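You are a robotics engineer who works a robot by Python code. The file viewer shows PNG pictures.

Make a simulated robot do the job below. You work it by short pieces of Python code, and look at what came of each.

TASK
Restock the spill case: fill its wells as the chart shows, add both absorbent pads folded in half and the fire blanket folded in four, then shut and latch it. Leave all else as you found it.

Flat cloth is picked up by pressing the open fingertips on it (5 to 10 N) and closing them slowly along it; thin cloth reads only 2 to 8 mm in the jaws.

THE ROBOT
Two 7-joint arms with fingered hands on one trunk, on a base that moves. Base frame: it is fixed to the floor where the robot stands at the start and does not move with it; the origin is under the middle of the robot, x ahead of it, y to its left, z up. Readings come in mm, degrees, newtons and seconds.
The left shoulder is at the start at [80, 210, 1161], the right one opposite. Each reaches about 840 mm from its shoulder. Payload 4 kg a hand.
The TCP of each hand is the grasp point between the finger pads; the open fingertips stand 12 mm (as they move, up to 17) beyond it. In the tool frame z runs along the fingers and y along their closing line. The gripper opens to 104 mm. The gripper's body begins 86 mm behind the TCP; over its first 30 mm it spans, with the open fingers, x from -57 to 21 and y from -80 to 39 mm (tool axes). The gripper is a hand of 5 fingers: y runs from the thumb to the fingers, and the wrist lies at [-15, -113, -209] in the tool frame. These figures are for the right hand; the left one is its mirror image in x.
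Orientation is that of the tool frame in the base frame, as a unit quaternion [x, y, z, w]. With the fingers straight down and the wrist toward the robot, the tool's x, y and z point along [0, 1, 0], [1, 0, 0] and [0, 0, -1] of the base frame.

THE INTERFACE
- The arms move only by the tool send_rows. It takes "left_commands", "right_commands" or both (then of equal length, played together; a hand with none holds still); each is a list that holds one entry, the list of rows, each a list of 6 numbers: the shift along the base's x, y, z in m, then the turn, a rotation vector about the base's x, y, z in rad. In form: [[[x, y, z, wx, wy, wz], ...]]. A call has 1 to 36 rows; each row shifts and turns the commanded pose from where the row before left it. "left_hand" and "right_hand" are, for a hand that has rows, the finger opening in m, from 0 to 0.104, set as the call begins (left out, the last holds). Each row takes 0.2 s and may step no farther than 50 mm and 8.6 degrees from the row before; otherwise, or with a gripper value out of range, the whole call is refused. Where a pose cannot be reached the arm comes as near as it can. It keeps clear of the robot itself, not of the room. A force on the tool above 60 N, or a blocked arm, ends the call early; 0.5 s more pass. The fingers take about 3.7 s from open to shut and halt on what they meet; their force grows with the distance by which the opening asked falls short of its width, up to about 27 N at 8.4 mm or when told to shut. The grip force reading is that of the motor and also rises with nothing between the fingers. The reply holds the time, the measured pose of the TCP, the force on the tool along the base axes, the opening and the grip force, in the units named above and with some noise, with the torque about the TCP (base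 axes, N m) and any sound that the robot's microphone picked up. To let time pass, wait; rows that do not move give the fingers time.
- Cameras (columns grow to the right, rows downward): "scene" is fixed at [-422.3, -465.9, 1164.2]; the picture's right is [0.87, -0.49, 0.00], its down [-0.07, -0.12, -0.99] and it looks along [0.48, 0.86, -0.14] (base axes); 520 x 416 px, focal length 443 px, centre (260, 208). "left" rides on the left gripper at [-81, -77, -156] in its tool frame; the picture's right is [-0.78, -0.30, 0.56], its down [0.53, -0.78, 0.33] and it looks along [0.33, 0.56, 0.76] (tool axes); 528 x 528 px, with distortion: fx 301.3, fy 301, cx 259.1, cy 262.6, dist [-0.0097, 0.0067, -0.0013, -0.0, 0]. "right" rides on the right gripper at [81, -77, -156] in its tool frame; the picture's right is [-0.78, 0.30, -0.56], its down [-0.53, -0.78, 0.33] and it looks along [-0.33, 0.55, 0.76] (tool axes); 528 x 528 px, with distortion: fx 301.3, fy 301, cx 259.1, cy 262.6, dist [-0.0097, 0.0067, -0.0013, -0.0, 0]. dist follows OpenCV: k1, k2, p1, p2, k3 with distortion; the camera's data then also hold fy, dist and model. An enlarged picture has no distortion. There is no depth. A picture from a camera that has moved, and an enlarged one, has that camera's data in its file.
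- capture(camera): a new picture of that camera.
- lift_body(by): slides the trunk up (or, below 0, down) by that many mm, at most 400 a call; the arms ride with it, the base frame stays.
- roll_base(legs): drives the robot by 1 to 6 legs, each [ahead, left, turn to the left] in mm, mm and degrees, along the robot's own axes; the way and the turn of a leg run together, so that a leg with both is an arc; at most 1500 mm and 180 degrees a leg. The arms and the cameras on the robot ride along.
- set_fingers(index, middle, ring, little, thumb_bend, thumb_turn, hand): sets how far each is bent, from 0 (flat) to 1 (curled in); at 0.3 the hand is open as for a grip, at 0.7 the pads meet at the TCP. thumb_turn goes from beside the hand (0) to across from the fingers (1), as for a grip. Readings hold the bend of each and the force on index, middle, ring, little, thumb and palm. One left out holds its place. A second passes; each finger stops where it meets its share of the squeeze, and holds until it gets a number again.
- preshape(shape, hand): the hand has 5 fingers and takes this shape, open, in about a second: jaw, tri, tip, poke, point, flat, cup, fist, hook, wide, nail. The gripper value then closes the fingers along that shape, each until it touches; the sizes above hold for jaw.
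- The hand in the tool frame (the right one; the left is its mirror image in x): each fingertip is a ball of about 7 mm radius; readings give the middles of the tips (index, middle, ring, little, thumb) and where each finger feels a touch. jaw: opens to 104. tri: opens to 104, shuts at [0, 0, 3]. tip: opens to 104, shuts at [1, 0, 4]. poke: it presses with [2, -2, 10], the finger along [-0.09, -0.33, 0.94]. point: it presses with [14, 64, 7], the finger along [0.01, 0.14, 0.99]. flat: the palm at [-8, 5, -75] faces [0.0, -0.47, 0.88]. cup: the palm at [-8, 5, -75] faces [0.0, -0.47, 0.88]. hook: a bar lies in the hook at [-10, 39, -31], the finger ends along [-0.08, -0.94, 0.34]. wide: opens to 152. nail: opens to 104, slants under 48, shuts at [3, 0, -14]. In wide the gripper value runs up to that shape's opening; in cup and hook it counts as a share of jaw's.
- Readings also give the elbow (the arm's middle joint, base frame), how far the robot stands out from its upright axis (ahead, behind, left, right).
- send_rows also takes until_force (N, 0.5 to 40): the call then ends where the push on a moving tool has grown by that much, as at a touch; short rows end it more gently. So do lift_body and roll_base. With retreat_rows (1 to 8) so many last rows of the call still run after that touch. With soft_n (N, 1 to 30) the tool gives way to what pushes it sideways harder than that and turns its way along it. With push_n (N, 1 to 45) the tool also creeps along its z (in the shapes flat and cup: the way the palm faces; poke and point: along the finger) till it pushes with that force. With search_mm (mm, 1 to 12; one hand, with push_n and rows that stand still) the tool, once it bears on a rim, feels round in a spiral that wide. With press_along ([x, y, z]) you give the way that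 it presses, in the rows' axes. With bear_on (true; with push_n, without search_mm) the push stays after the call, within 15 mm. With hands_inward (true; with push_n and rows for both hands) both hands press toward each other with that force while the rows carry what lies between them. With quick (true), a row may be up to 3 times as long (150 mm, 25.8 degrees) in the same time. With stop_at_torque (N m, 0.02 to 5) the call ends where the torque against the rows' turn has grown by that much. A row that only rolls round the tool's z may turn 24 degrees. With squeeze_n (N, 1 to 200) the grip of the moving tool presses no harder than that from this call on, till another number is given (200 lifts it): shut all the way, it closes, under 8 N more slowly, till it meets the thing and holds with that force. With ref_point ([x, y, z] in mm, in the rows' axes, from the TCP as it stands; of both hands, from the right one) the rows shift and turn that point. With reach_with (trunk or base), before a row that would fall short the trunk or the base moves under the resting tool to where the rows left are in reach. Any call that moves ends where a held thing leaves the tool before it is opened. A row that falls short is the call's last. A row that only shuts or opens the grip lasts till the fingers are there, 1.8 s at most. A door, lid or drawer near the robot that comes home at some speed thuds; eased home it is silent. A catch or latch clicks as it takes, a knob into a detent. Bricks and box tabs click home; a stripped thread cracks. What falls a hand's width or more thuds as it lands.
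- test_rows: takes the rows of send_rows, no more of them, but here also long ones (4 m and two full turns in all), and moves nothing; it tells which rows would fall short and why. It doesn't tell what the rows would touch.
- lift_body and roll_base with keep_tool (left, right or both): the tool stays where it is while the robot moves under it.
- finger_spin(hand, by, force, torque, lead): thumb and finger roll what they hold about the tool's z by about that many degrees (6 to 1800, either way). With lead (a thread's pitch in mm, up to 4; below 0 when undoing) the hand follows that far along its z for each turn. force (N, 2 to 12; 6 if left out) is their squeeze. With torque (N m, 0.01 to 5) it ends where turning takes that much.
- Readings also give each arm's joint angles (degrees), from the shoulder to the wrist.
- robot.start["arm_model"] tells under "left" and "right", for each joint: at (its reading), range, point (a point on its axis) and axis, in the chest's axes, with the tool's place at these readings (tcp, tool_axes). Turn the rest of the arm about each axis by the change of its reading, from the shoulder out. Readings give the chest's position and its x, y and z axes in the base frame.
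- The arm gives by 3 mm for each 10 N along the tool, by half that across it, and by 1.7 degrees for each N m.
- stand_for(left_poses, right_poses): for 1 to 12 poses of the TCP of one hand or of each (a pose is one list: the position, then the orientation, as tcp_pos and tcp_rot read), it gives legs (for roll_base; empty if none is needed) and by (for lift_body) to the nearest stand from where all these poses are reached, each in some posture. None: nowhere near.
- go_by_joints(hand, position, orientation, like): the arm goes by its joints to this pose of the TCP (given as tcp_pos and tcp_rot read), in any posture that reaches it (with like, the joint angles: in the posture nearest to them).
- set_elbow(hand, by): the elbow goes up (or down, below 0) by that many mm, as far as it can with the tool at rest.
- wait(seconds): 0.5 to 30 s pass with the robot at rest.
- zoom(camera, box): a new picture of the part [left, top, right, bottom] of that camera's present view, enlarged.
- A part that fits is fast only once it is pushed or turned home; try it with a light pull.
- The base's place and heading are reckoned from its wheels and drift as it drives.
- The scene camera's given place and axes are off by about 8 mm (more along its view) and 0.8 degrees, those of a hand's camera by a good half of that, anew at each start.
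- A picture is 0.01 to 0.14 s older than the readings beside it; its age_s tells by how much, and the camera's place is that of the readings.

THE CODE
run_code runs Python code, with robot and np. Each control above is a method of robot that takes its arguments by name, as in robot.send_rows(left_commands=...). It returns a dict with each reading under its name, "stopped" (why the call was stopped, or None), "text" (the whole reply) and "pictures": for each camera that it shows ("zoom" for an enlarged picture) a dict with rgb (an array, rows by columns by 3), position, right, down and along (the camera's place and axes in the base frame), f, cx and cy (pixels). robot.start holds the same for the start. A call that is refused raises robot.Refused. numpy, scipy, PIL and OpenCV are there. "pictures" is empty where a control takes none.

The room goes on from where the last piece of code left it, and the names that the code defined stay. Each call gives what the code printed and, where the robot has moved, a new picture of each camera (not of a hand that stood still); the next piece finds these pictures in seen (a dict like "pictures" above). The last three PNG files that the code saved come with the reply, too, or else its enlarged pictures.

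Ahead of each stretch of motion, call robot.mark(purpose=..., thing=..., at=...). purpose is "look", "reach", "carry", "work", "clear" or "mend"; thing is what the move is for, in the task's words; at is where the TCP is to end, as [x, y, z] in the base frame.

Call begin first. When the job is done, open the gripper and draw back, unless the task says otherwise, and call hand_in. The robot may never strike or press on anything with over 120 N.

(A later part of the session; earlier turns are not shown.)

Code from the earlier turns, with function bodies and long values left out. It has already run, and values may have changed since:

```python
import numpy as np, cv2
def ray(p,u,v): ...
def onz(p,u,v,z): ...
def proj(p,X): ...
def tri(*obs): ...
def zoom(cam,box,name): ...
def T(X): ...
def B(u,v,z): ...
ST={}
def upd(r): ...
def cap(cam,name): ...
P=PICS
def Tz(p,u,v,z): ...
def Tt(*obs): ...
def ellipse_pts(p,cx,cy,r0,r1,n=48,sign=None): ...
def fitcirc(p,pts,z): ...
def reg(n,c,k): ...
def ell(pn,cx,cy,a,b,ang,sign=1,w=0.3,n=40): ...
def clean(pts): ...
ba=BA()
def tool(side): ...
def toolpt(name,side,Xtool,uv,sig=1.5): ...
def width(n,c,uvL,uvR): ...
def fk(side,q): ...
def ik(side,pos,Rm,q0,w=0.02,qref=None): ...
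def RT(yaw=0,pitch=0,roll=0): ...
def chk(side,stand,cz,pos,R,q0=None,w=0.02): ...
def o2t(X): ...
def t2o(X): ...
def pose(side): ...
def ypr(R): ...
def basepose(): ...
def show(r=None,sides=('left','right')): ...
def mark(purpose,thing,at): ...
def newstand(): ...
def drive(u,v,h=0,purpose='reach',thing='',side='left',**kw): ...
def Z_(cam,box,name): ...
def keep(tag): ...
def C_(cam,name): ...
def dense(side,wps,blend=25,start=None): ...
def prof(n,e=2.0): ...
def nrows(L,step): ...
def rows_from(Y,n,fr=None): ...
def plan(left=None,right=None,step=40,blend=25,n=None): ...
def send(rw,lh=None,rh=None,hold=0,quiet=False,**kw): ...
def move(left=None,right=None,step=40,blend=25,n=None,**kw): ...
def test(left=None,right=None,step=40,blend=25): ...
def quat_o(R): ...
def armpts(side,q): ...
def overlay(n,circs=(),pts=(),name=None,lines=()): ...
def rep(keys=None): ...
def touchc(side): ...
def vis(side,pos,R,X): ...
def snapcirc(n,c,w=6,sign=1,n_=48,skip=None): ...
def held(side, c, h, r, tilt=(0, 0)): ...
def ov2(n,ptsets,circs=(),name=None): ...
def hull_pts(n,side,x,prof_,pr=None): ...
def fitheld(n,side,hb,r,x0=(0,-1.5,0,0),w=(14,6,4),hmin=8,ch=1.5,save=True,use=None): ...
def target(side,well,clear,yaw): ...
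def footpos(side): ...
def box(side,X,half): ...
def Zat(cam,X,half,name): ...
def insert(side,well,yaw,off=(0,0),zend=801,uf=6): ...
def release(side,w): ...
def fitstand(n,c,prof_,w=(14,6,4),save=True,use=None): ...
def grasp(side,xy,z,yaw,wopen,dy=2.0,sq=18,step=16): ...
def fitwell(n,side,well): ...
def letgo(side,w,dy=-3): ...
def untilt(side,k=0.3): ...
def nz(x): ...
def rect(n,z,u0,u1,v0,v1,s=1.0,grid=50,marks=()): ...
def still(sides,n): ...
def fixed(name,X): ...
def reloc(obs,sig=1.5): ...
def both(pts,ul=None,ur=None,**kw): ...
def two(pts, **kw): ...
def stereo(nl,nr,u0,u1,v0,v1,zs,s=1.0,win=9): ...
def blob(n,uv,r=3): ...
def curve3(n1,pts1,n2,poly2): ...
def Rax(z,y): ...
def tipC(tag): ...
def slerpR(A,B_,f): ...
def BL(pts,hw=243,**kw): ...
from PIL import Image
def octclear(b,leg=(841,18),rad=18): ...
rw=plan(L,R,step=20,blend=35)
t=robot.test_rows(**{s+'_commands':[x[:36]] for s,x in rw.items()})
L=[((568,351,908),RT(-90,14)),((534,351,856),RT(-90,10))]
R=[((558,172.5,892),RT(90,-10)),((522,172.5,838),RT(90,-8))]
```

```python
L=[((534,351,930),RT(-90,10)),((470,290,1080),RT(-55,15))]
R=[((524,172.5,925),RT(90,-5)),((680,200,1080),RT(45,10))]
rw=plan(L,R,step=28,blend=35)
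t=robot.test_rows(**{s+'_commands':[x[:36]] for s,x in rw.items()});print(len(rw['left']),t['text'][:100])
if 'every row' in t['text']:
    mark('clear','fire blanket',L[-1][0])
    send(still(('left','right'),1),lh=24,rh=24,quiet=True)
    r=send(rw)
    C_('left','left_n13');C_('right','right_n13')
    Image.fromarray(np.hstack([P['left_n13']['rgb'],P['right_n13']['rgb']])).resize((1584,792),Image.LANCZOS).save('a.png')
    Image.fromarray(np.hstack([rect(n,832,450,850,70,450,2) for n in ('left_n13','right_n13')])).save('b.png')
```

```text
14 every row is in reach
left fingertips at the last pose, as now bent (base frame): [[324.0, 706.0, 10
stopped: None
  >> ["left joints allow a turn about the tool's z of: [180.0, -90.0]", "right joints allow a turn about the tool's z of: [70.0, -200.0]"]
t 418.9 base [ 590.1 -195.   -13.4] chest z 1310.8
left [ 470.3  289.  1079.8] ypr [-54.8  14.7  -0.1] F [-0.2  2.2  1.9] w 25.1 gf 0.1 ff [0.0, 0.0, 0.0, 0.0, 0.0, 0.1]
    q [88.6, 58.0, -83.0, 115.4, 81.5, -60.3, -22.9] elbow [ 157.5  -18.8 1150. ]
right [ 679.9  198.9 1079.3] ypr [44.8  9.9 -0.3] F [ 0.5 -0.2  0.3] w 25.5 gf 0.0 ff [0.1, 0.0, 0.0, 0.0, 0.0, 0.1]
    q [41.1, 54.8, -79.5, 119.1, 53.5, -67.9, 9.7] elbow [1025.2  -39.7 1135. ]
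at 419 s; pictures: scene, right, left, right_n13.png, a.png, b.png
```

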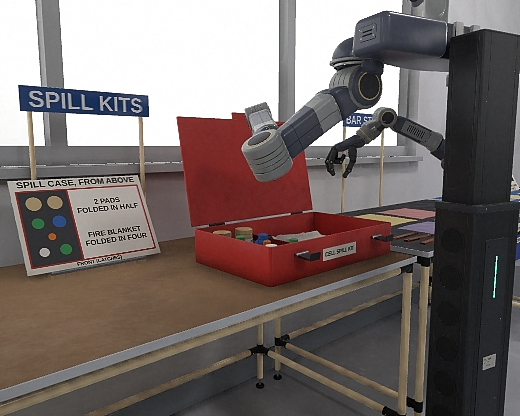

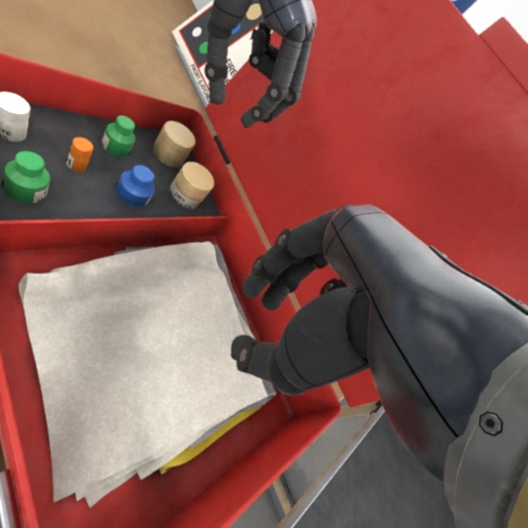

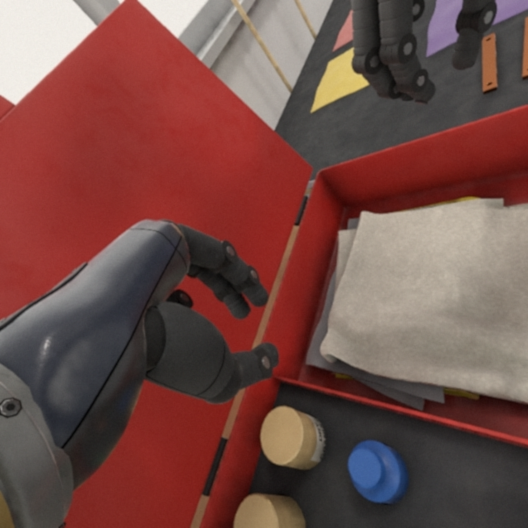

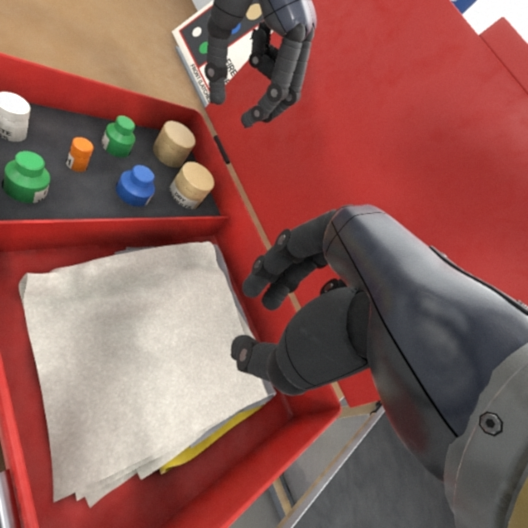

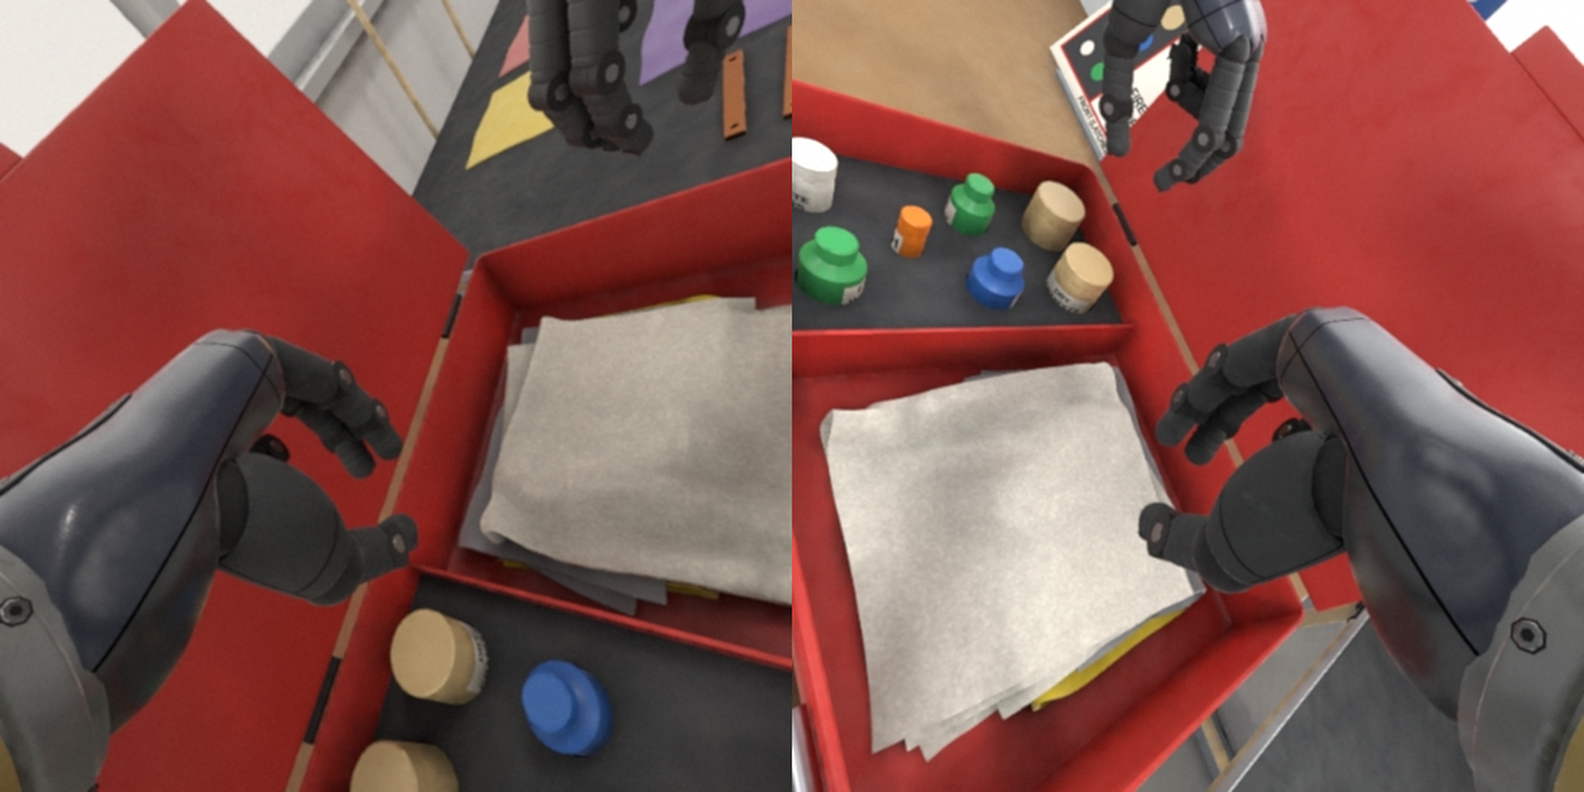

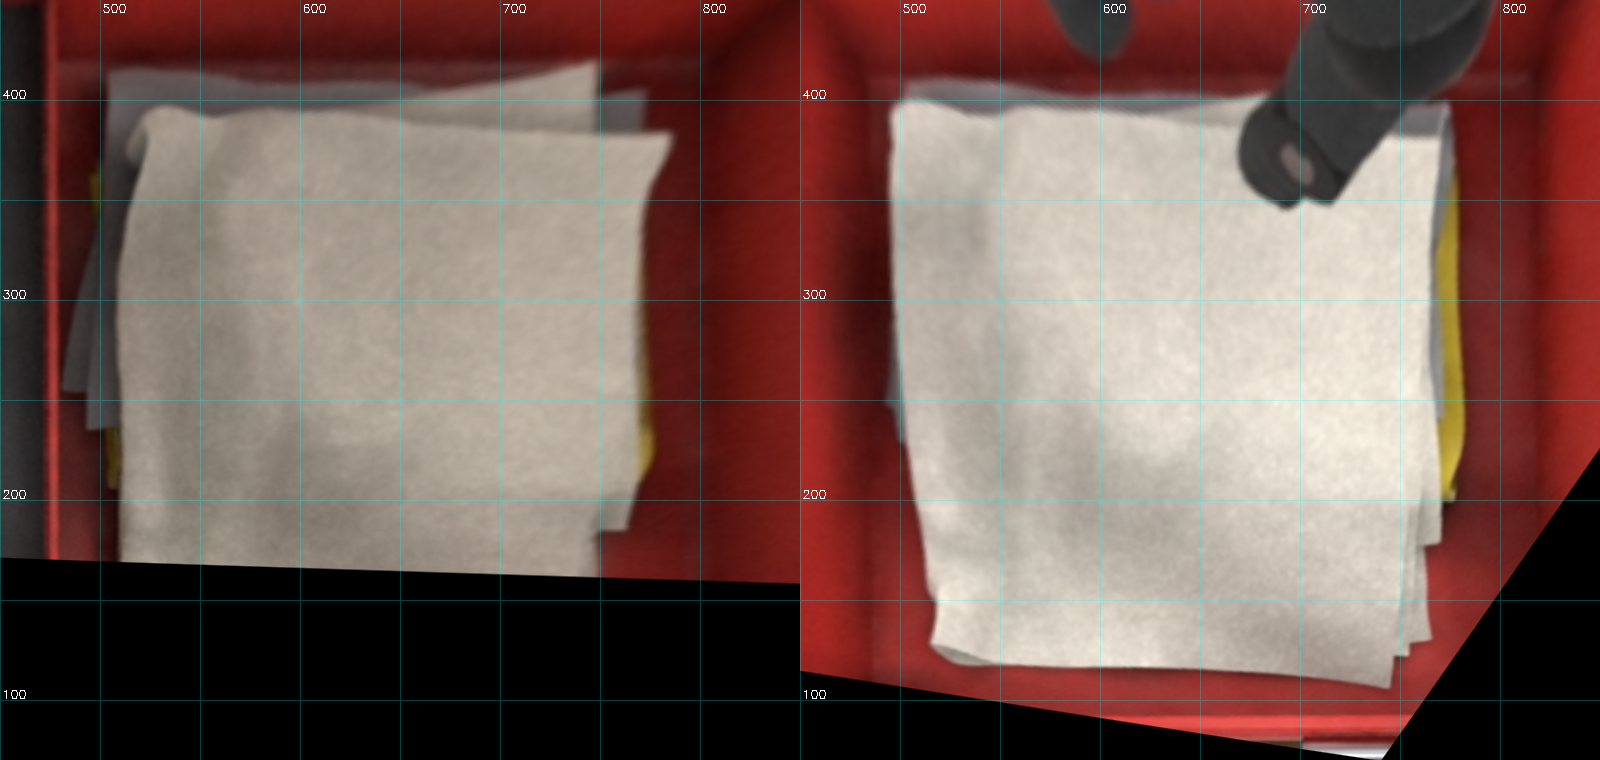

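```python
Zat('right',[760,150,815],75,'r13a');Zat('right',[760,390,835],50,'r13b');Zat('left',[760,390,835],50,'l13b');Zat('left',[760,190,820],50,'l13a')
Image.fromarray(P['r13a']['rgb']).resize((1056,1056),Image.LANCZOS).save('a.png')
Image.fromarray(np.hstack([P['l13b']['rgb'],P['r13b']['rgb']])).resize((1584,792),Image.LANCZOS).save('b.png')
Image.fromarray(P['l13a']['rgb']).resize((792,792),Image.LANCZOS).save('c.png')
print(ba.cam('left_n13')[1],ba.cam('right_n13')[1])
```

```text
[ 424.5  151.6 1214.9] [ 693.8   65.3 1220.1]
at 419 s; pictures: a.png, b.png, c.png
```

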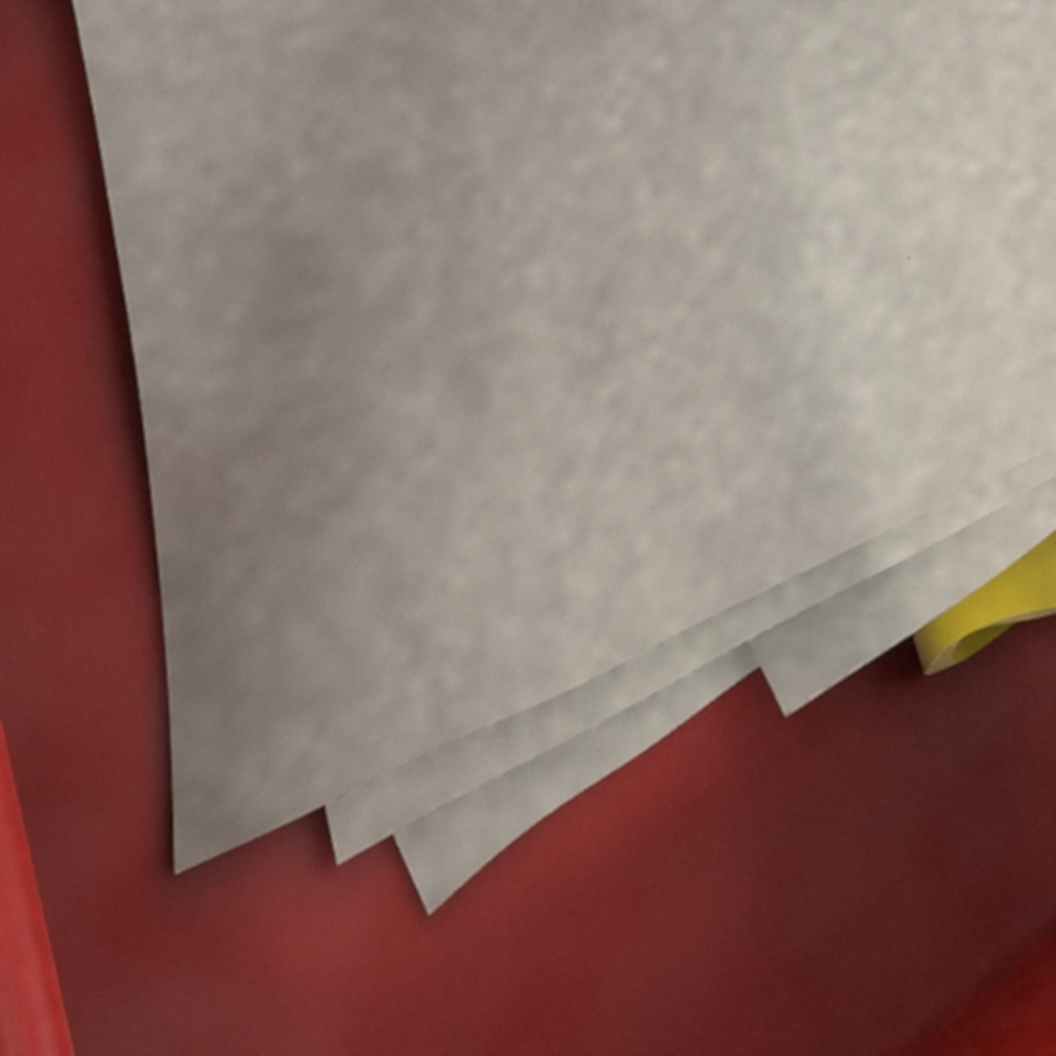

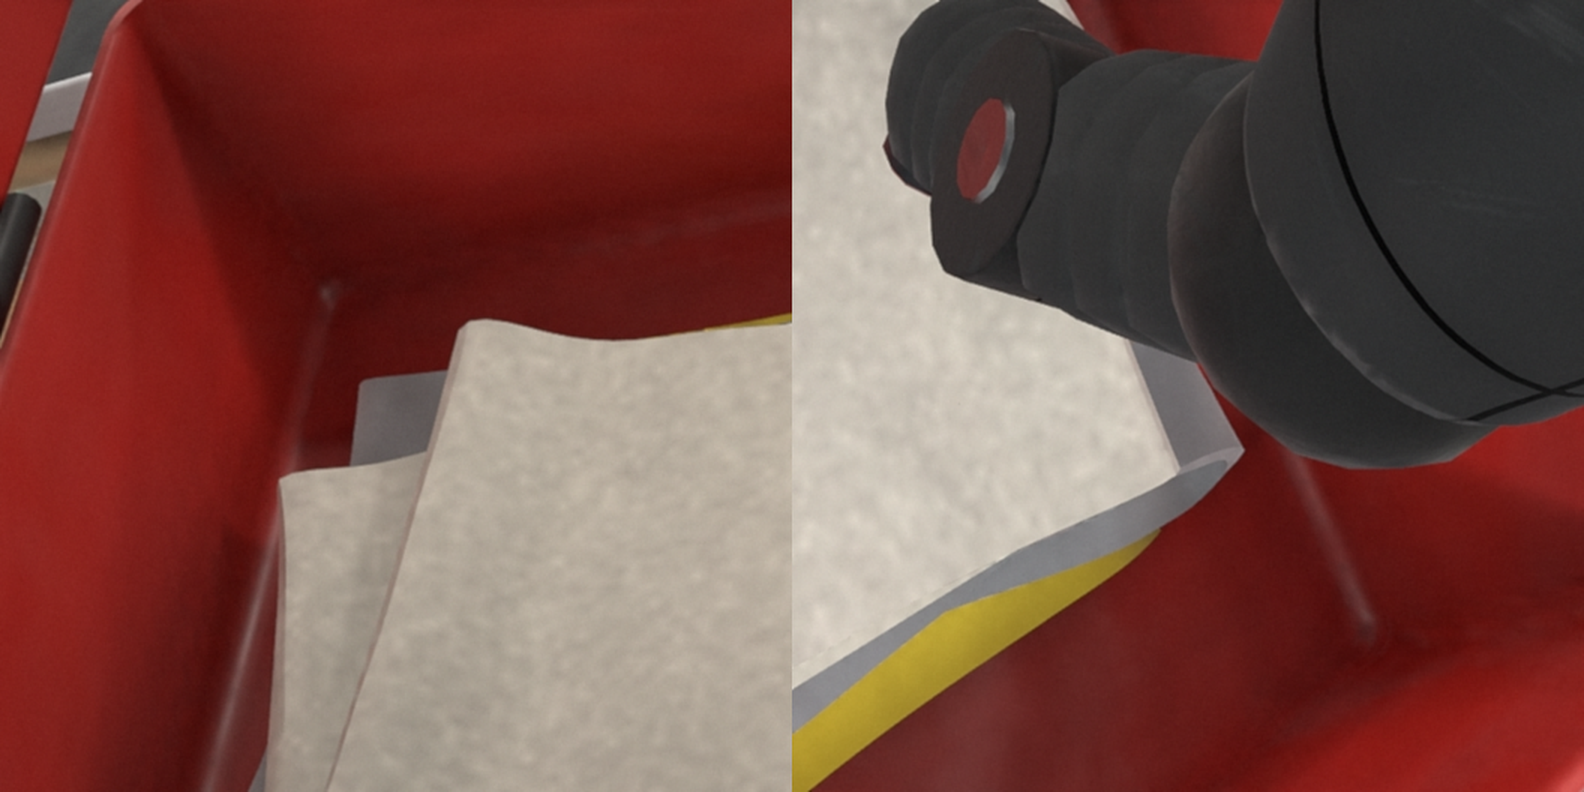

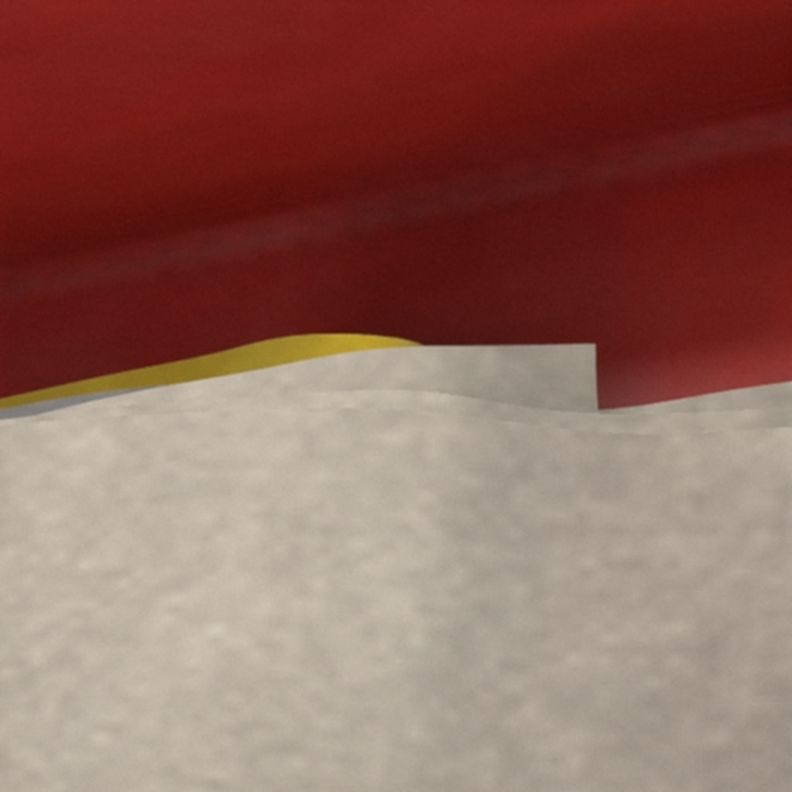

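```python
c3=ba.tri(('r13a',787/2,717/2),('l13a',596/1.5,344/1.5));print('c3',c3)
print('c1,c2,c4',ba.onz('r13a',[(175/2,874/2),(338/2,865/2),(429/2,914/2)],810))
print('top rear',ba.tri(('l13b',466/1.5,324/1.5),('r13b',(1178-792)/1.5,472/1.5)))
print('grey',ba.tri(('l13b',362/1.5,382/1.5),('r13b',(1243-792)/1.5,450/1.5)))
for z in (830,838,845):print('low rear',z,ba.onz('l13b',[(281/1.5,480/1.5)],z))
print('floor corner',ba.tri(('l13b',329/1.5,291/1.5),('r13b',(1367-792)/1.5,628/1.5)))
print('ridge rear',ba.tri(('left_n13',322,351),('right_n13',213,243)))
zs=np.arange(805,870,1.5);Z,Cc=stereo('left_n13','right_n13',500,790,170,420,zs,1.0,13)
for v in range(390,179,-30): print(v,' '.join('%4.0f%s'%(np.median(Z[420-v-6:420-v+6,u-500-6:u-500+6]),'*' if np.median(Cc[420-v-6:420-v+6,u-500-6:u-500+6])>0.3 else ' ') for u in range(520,781,30)))
```

```text
c3 (array([774. , 184.9, 817. ]), [1.1, 1.1])
c1,c2,c4 [[747.9 108.4 810. ]
 [758.1 125.8 810. ]
 [770.3 134.5 810. ]]
top rear (array([768. , 371. , 846.4]), [1.1, 1.1])
grey (array([775.7, 406.6, 824.9]), [1.2, 1.2])
low rear 830 [746.4 419.1 830. ]
low rear 838 [739.7 413.5 838. ]
low rear 845 [733.8 408.6 845. ]
floor corner (array([823.1, 433.6, 808. ]), [1.4, 1.4])
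ridge rear (array([517.4, 371.2, 866.3]), [0.9, 0.9])
390  836*  820*  835*  828*  817*  834*  852   866*  806*
360  866*  848*  858*  852*  852*  811*  805*  812   841*
330  858*  853*  852*  859   834   836   854   865*  838*
300  848*  858*  854*  837*  830*  834*  844*  854*  838*
270  847*  824*  806*  840*  841*  820*  870   852*  838*
240  846*  828*  847*  847*  834*  830*  844*  817*  834*
210  840*  834*  835*  820*  834*  824*  824*  817*  826*
180  830*  823*  830*  834*  861*  812*  808*  826*  810*
at 419 s; pictures: none, as the robot has not moved
```

```python
R=[((745,345,960),RT(5,3,-12)),((757,361,895),RT(0,0,-14))]
rw=plan(None,R,step=28,blend=35)
t=robot.test_rows(right_commands=[rw['right']]);print(len(rw['right']),t['text'][:400])
if 'every row' in t['text']:
    mark('mend','fire blanket',R[-1][0])
    r=robot.preshape(shape='tip',hand='right');upd(r);print(r['right_gripper_width'])
    r=send(rw,rh=36)
    print({k:v for k,v in ST.items() if 'right' in k and 'tip' in k})
    Zat('right',[760,370,845],80,'r14');Zat('left',[760,370,860],70,'l14')
    Image.fromarray(np.hstack([P['l14']['rgb'],P['r14']['rgb']])).resize((1584,792),Image.LANCZOS).save('a.png')
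```

```text
13 every row is in reach
right fingertips at the last pose, as now bent (base frame): [[566.0, 862.0, 889.0], [583.0, 866.0, 894.0], [590.0, 841.0, 955.0], [600.0, 842.0, 964.0], [583.0, 826.0, 893.0]]
89.7
stopped: None
  >> ["right joints allow a turn about the tool's z of: [80.0, -100.0]"]
t 423.0 base [ 590.1 -195.   -13.4] chest z 1311.0
right [757.2 361.6 895. ] ypr [  0.   -0.2 -13.7] F [-0.8 -0.4 -0.3] w 33.8 gf 0.0 ff [0.0, 0.0, 0.0, 0.0, 0.0, 0.0]
    q [12.6, 50.3, -79.5, 69.9, 13.4, -67.1, 46.2] elbow [ 933.3   32.5 1117. ]
{'right_fingertips': [[-0.5, 24.7, 4.2], [-9.0, -4.5, -47.0], [-24.7, -7.6, -54.8], [-36.3, -7.8, -62.3], [-0.2, -25.8, 2.5]]}
at 423 s; pictures: scene, right, r14.png, l14.png, a.png
```

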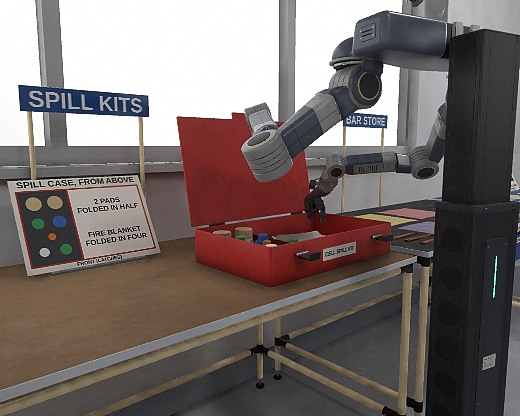

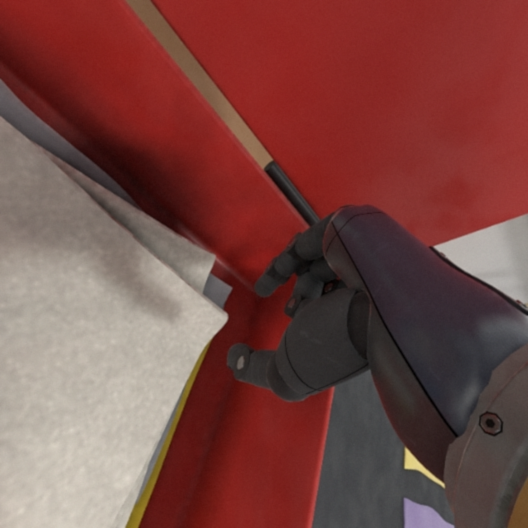

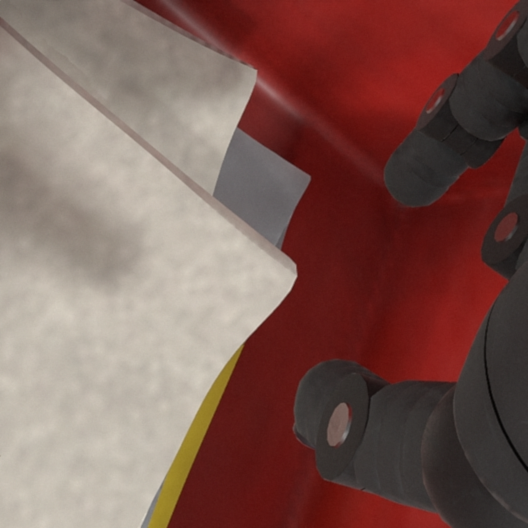

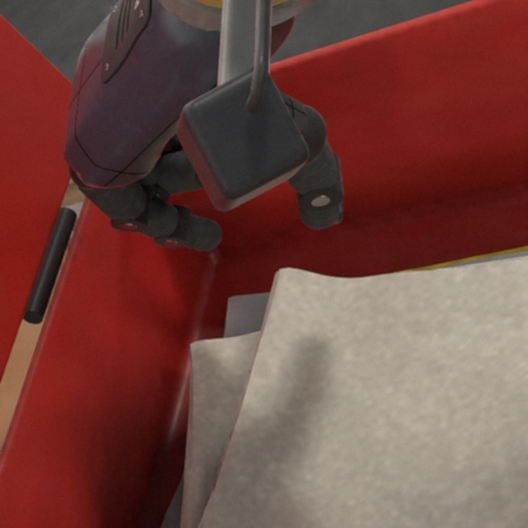

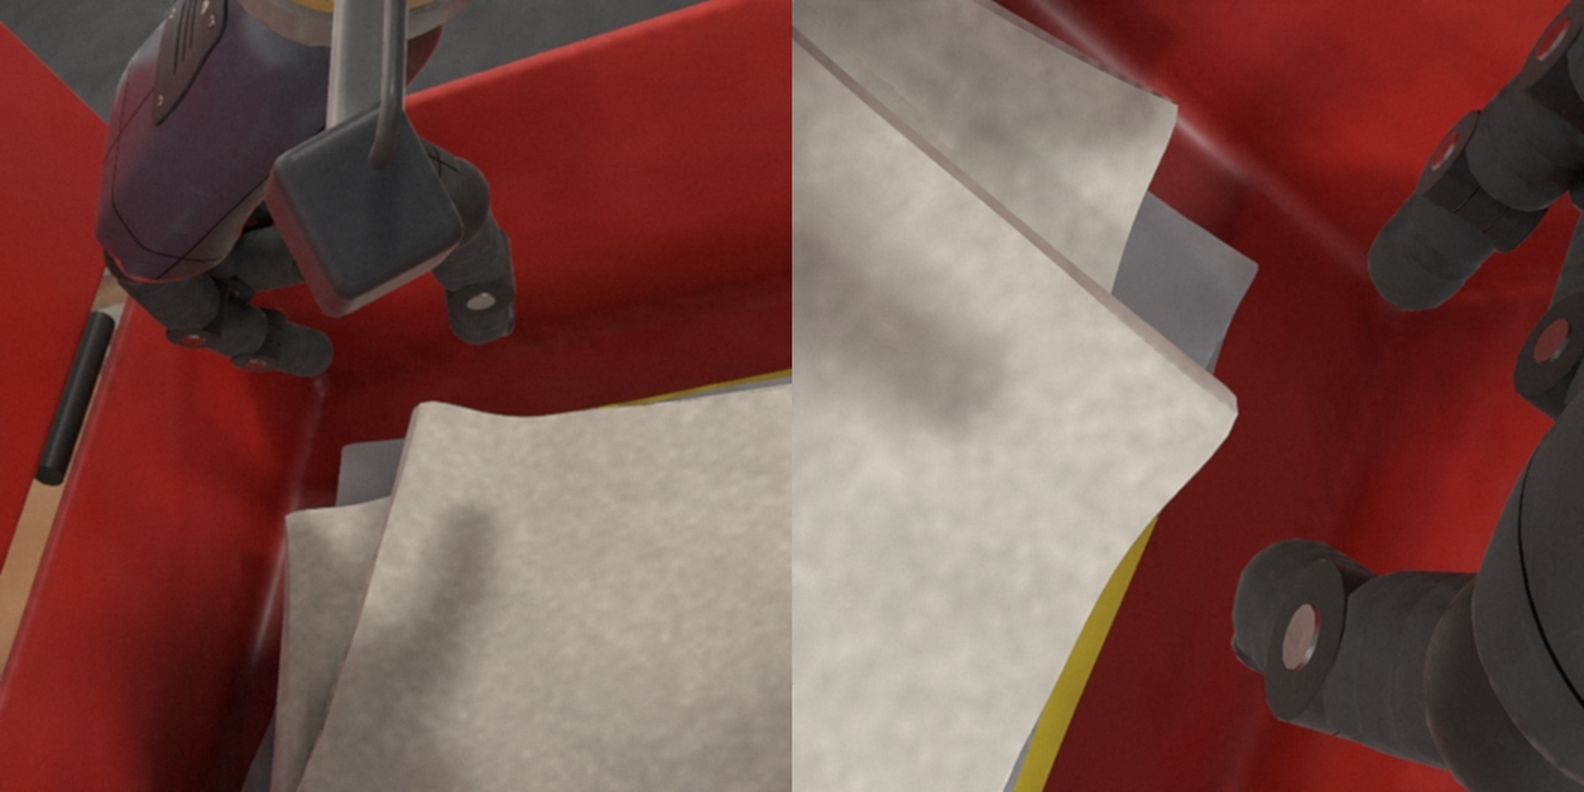

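```python
print('top corner',ba.tri(('l14',278,269),('r14',296,266)),ba.tri(('r13b',(1178-792)/1.5,472/1.5),('r14',296,270)))
print('low corner',ba.tri(('l14',190,343),('r14',257,70)))
print('grey',ba.tri(('l14',229,297),('r14',310,177)))
print('top right edge');e=curve3('r14',[(290,290),(270,315),(243,345),(222,370),(200,405),(175,455)],'l14',[(278,269),(288,267),(310,272),(345,278),(400,273),(450,266),(528,256)])
print('low right edge');e=curve3('r14',[(250,95),(238,128),(225,160),(214,193)],'l14',[(190,343),(200,339),(225,338),(260,331),(270,329)])
print('tube');e=curve3('l14',[(270,295),(255,355),(240,405),(220,465)],'r14',[(296,266),(213,195),(100,100),(0,18)])
```

```text
top corner (array([760.9, 367.9, 855.9]), [1.0, 1.0]) (array([768.7, 372.9, 843.9]), [1.1, 1.1])
low corner (array([735.9, 409.8, 844.3]), [0.2, 0.2])
grey (array([769. , 402. , 834.6]), [0.3, 0.3])
top right edge
   (290, 290) [287. 267.] (array([763.2, 364.2, 853.8]), [0.1, 0.1])
   (270, 315) [303. 270.] (array([763.6, 358.5, 849.6]), [0.0, 0.0])
   (243, 345) [324. 274.] (array([762.7, 350.7, 845.8]), [0.0, 0.0])
   (222, 370) [340. 277.] (array([761.9, 344.3, 843.1]), [0.0, 0.0])
   (200, 405) [359. 277.] (array([759.7, 335.3, 843.7]), [0.1, 0.1])
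   (175, 455) [388. 274.] (array([760.8, 324.5, 841.2]), [0.0, 0.0])
low right edge
   (250, 95) [203. 339.] (array([737.5, 403.6, 843.9]), [0.1, 0.1])
   (238, 128) [222. 338.] (array([742.3, 398.4, 836.8]), [0.1, 0.1])
   (225, 160) [240. 335.] (array([743.6, 390.2, 835.6]), [0.1, 0.1])
   (214, 193) [259. 331.] (array([745.9, 382.3, 833.7]), [0.1, 0.1])
tube
   (270, 295) [266. 241.] (array([760.9, 377.3, 840.1]), [0.0, 0.0])
   (255, 355) [179. 167.] (array([738.2, 385.9, 826.4]), [0.0, 0.0])
   (240, 405) [90. 92.] (array([708.4, 385.7, 829.2]), [0.0, 0.0])
   (220, 465) [ 1. 18.] (array([686.6, 395.9, 814.3]), [1.5, 1.5])
at 423 s; pictures: none, as the robot has not moved
```

```python
R=[((754,361,845),RT(0,0,-14))]
mark('mend','fire blanket',R[-1][0])
r=move(right=R,step=14)
if not r['stopped'] and abs(ST['right_force'][2])<6:
    r=send(still(('right',),1),rh=0,squeeze_n=15)
Zat('right',[760,370,845],80,'r15');Zat('left',[760,370,860],70,'l15')
Image.fromarray(np.hstack([P['l15']['rgb'],P['r15']['rgb']])).resize((1584,792),Image.LANCZOS).save('a.png')
```

```text
stopped: None
  >> ["right joints allow a turn about the tool's z of: [70.0, -90.0]"]
t 425.3 base [ 590.1 -195.   -13.4] chest z 1311.1
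right [754.2 360.8 845.6] ypr [  0.1   0.1 -14.1] F [-0.5 -0.6  1.4] w 33.8 gf 0.0 ff [0.0, 0.0, 0.0, 0.0, 0.1, 0.1]
    q [9.8, 46.5, -80.1, 62.4, 8.9, -60.3, 49.2] elbow [ 919.4   25.5 1102. ]
stopped: None
  >> ['left_mean force: [-0.43, 2.0, 2.04]', 'right_mean force: [-0.25, -0.6, 1.55]', "right joints allow a turn about the tool's z of: [70.0, -90.0]"]
t 427.6 base [ 590.1 -195.   -13.4] chest z 1311.1
right [754.2 360.7 845.5] ypr [  0.1   0.1 -14.1] F [-0.4 -0.5  1.5] w 0.0 gf 15.0 ff [0.0, 0.0, 0.1, 0.0, 0.0, 0.1]
    q [9.9, 46.5, -80.2, 62.4, 8.9, -60.3, 49.2] elbow [ 919.4   25.5 1102. ]
at 428 s; pictures: scene, right, r15.png, l15.png, a.png
```

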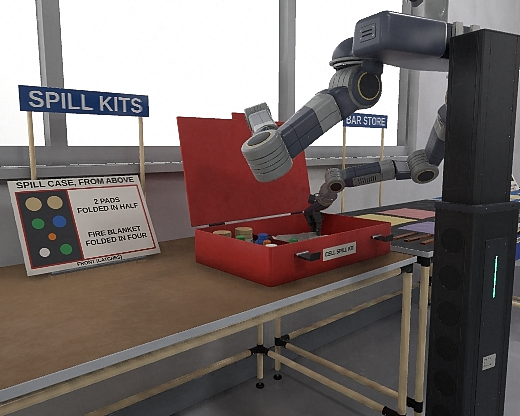

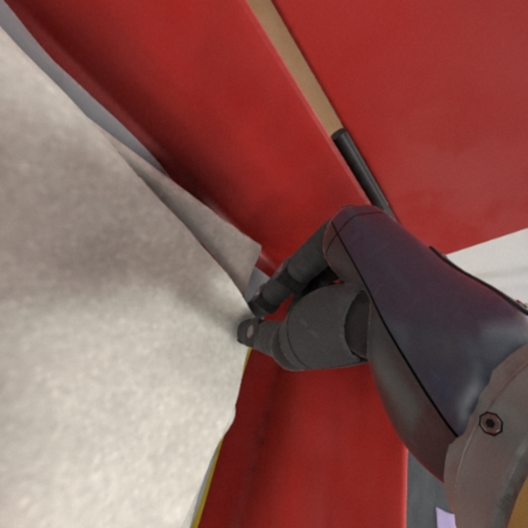

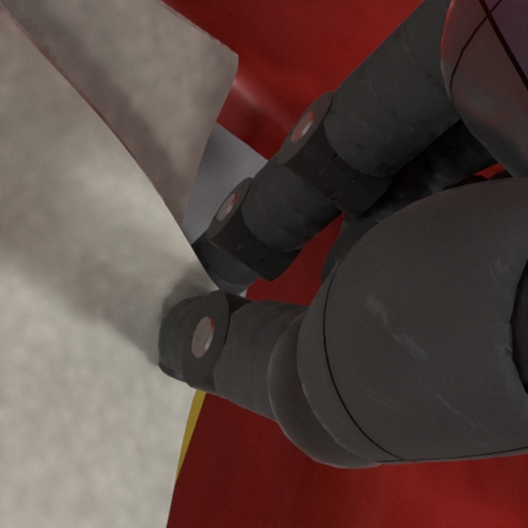

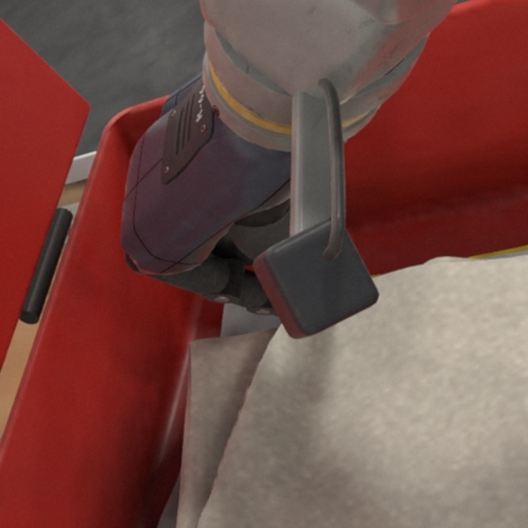

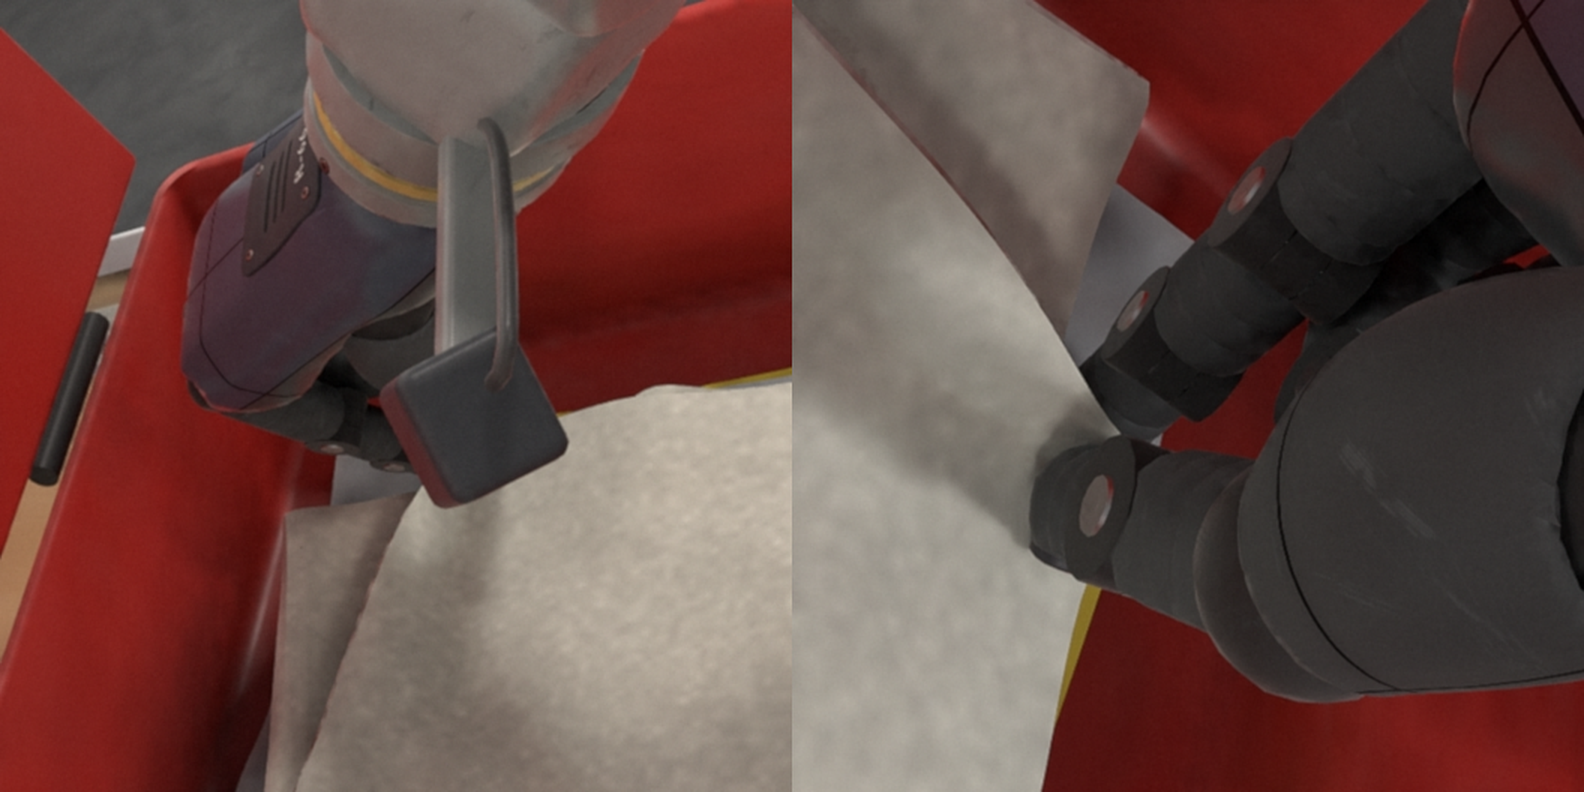

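```python
R=[((751,378,868),RT(0,10,-14)),((742,406,864),RT(0,22,-12))]
rw=plan(None,R,step=9,blend=10)
t=robot.test_rows(right_commands=[rw['right']]);print(len(rw['right']),t['text'][:100])
mark('mend','fire blanket',R[-1][0])
r=send(rw,until_force=6)
C_('right','right_n16');C_('left','left_n16')
Image.fromarray(np.hstack([P['left_n16']['rgb'],P['right_n16']['rgb']])).resize((1584,792),Image.LANCZOS).save('a.png')
Image.fromarray(np.hstack([rect(n,835,450,850,70,450,2) for n in ('left_n13','left_n16')])).save('b.png')
```

```text
16 every row is in reach
right fingertips at the last pose, as now bent (base frame): [[550.0, 891.0, 8
stopped: None
  >> ["right joints allow a turn about the tool's z of: [80.0, -60.0]"]
t 431.2 base [ 590.1 -195.   -13.4] chest z 1310.9
right [741.1 406.5 864.1] ypr [  0.2  22.  -12.1] F [-0.3 -0.8  1.1] w 0.0 gf 14.9 ff [0.0, 0.0, 0.0, 0.1, 0.0, 0.1]
    q [10.4, 41.9, -82.4, 61.2, -20.9, -49.1, 73.3] elbow [ 914.5    9.2 1086. ]
at 431 s; pictures: scene, right, left_n16.png, a.png, b.png
```

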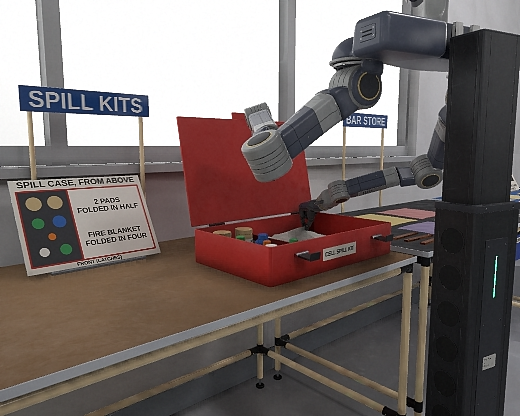

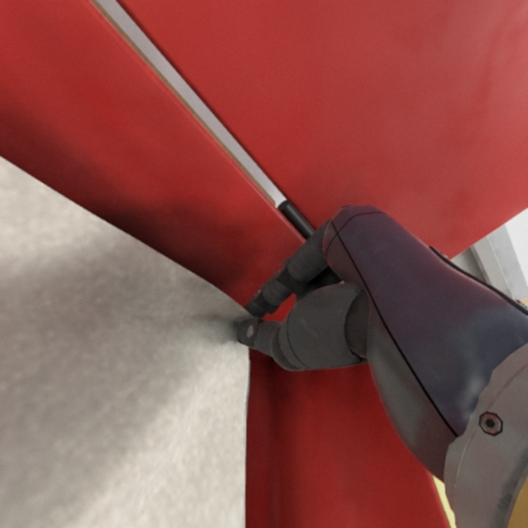

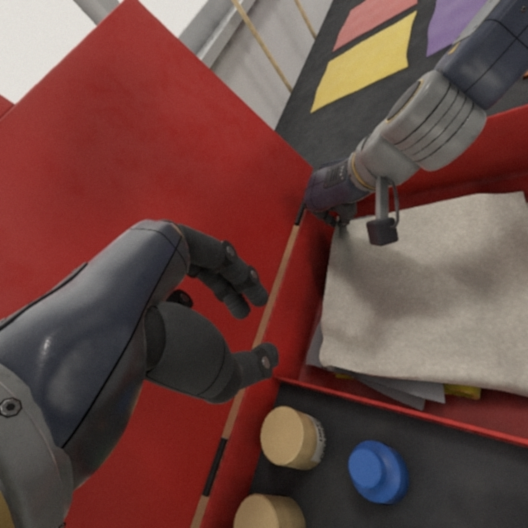

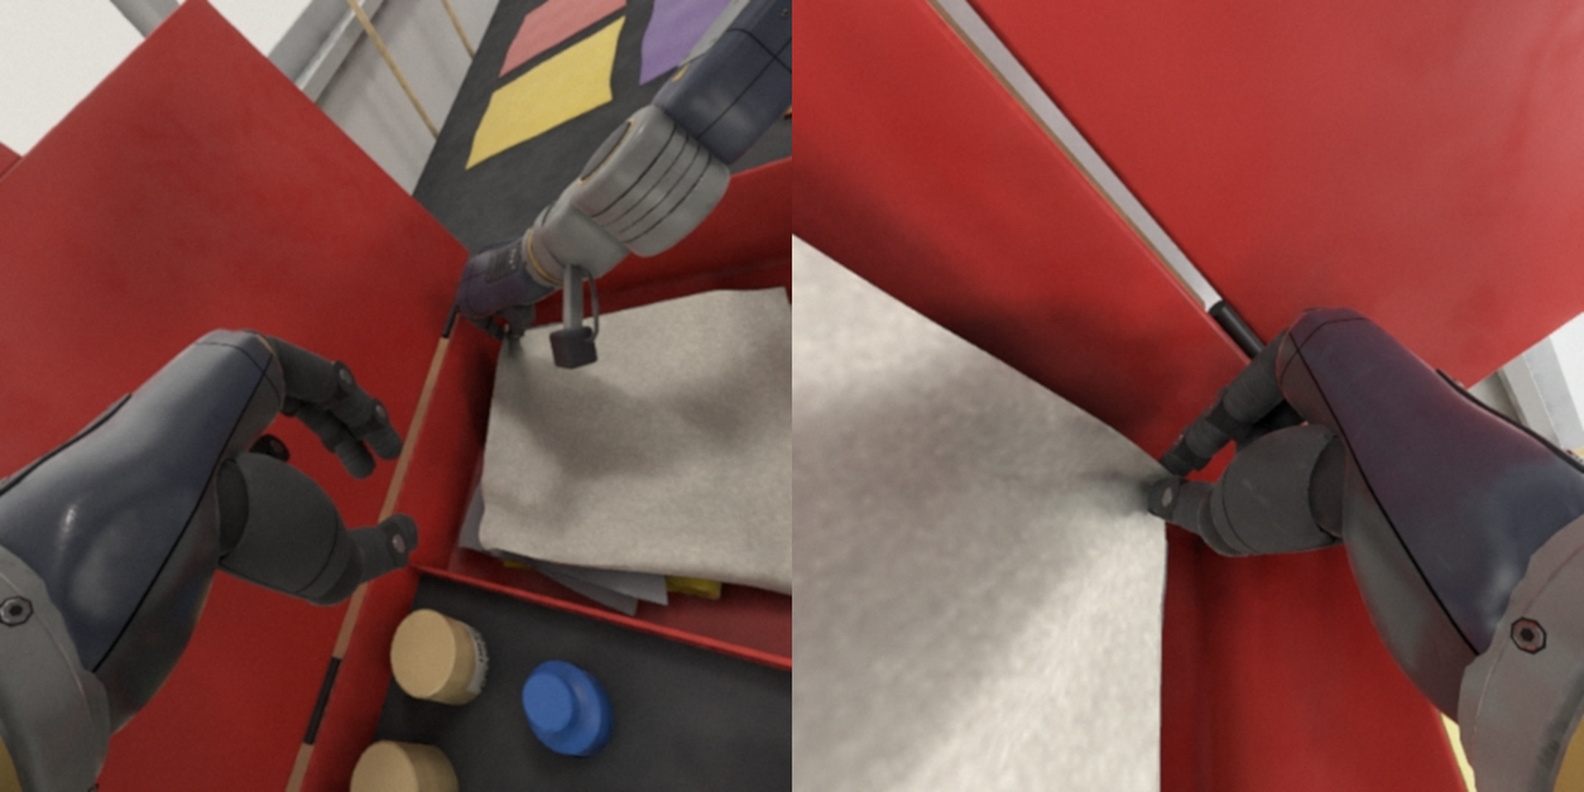

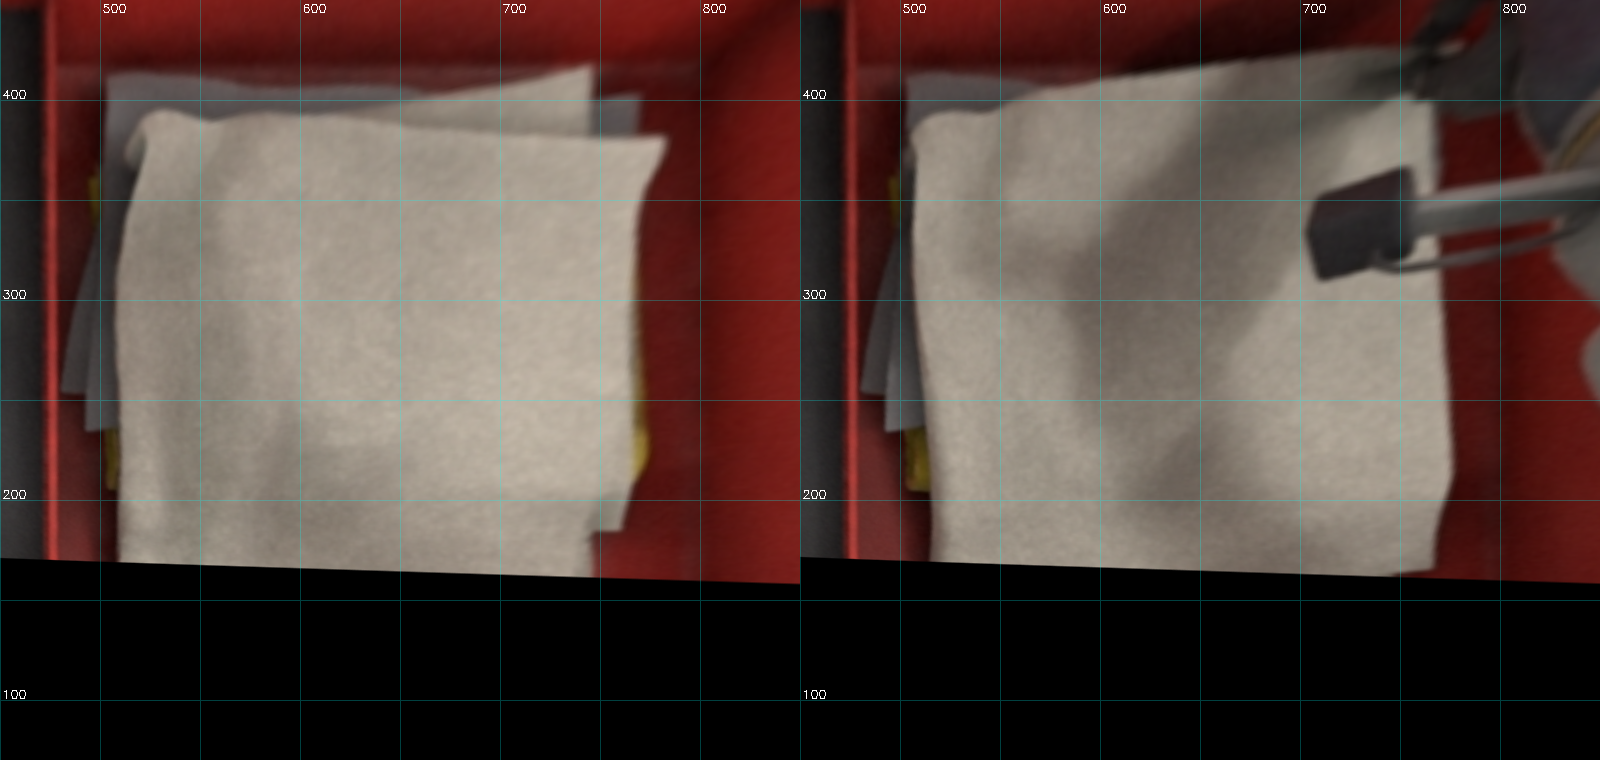

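```python
R=[((741,396,905),RT(0,20,-12)),((735,215,1085),RT(30,8,0))]
rw=plan(None,R,step=30,blend=25)
t=robot.test_rows(right_commands=[rw['right']]);print(len(rw['right']),t['text'][:100])
mark('clear','fire blanket',R[-1][0])
send(still(('right',),1),rh=17,quiet=True)
r=send(rw)
C_('right','right_n17');C_('left','left_n17');Zat('right',[770,160,815],75,'r17a')
Image.fromarray(np.hstack([P['left_n17']['rgb'],P['right_n17']['rgb']])).resize((1584,792),Image.LANCZOS).save('a.png')
Image.fromarray(np.hstack([rect(n,830,450,850,70,450,2) for n in ('left_n17','right_n17')])).save('b.png')
Image.fromarray(P['r17a']['rgb']).resize((1056,1056),Image.LANCZOS).save('c.png')
```

```text
12 every row is in reach
right fingertips at the last pose, as now bent (base frame): [[586.0, 700.0, 1
stopped: None
  >> ["right joints allow a turn about the tool's z of: [60.0, -200.0]"]
t 435.4 base [ 590.1 -195.   -13.4] chest z 1310.3
right [ 736.1  214.8 1085.8] ypr [29.8  7.9 -0.2] F [ 0.4 -0.2 -0.2] w 19.0 gf 0.1 ff [0.1, 0.1, 0.0, 0.0, 0.1, 0.1]
    q [47.4, 63.5, -82.7, 120.5, 51.1, -67.9, 25.1] elbow [1058.3  -51.6 1174. ]
at 435 s; pictures: scene, right, a.png, b.png, c.png
```

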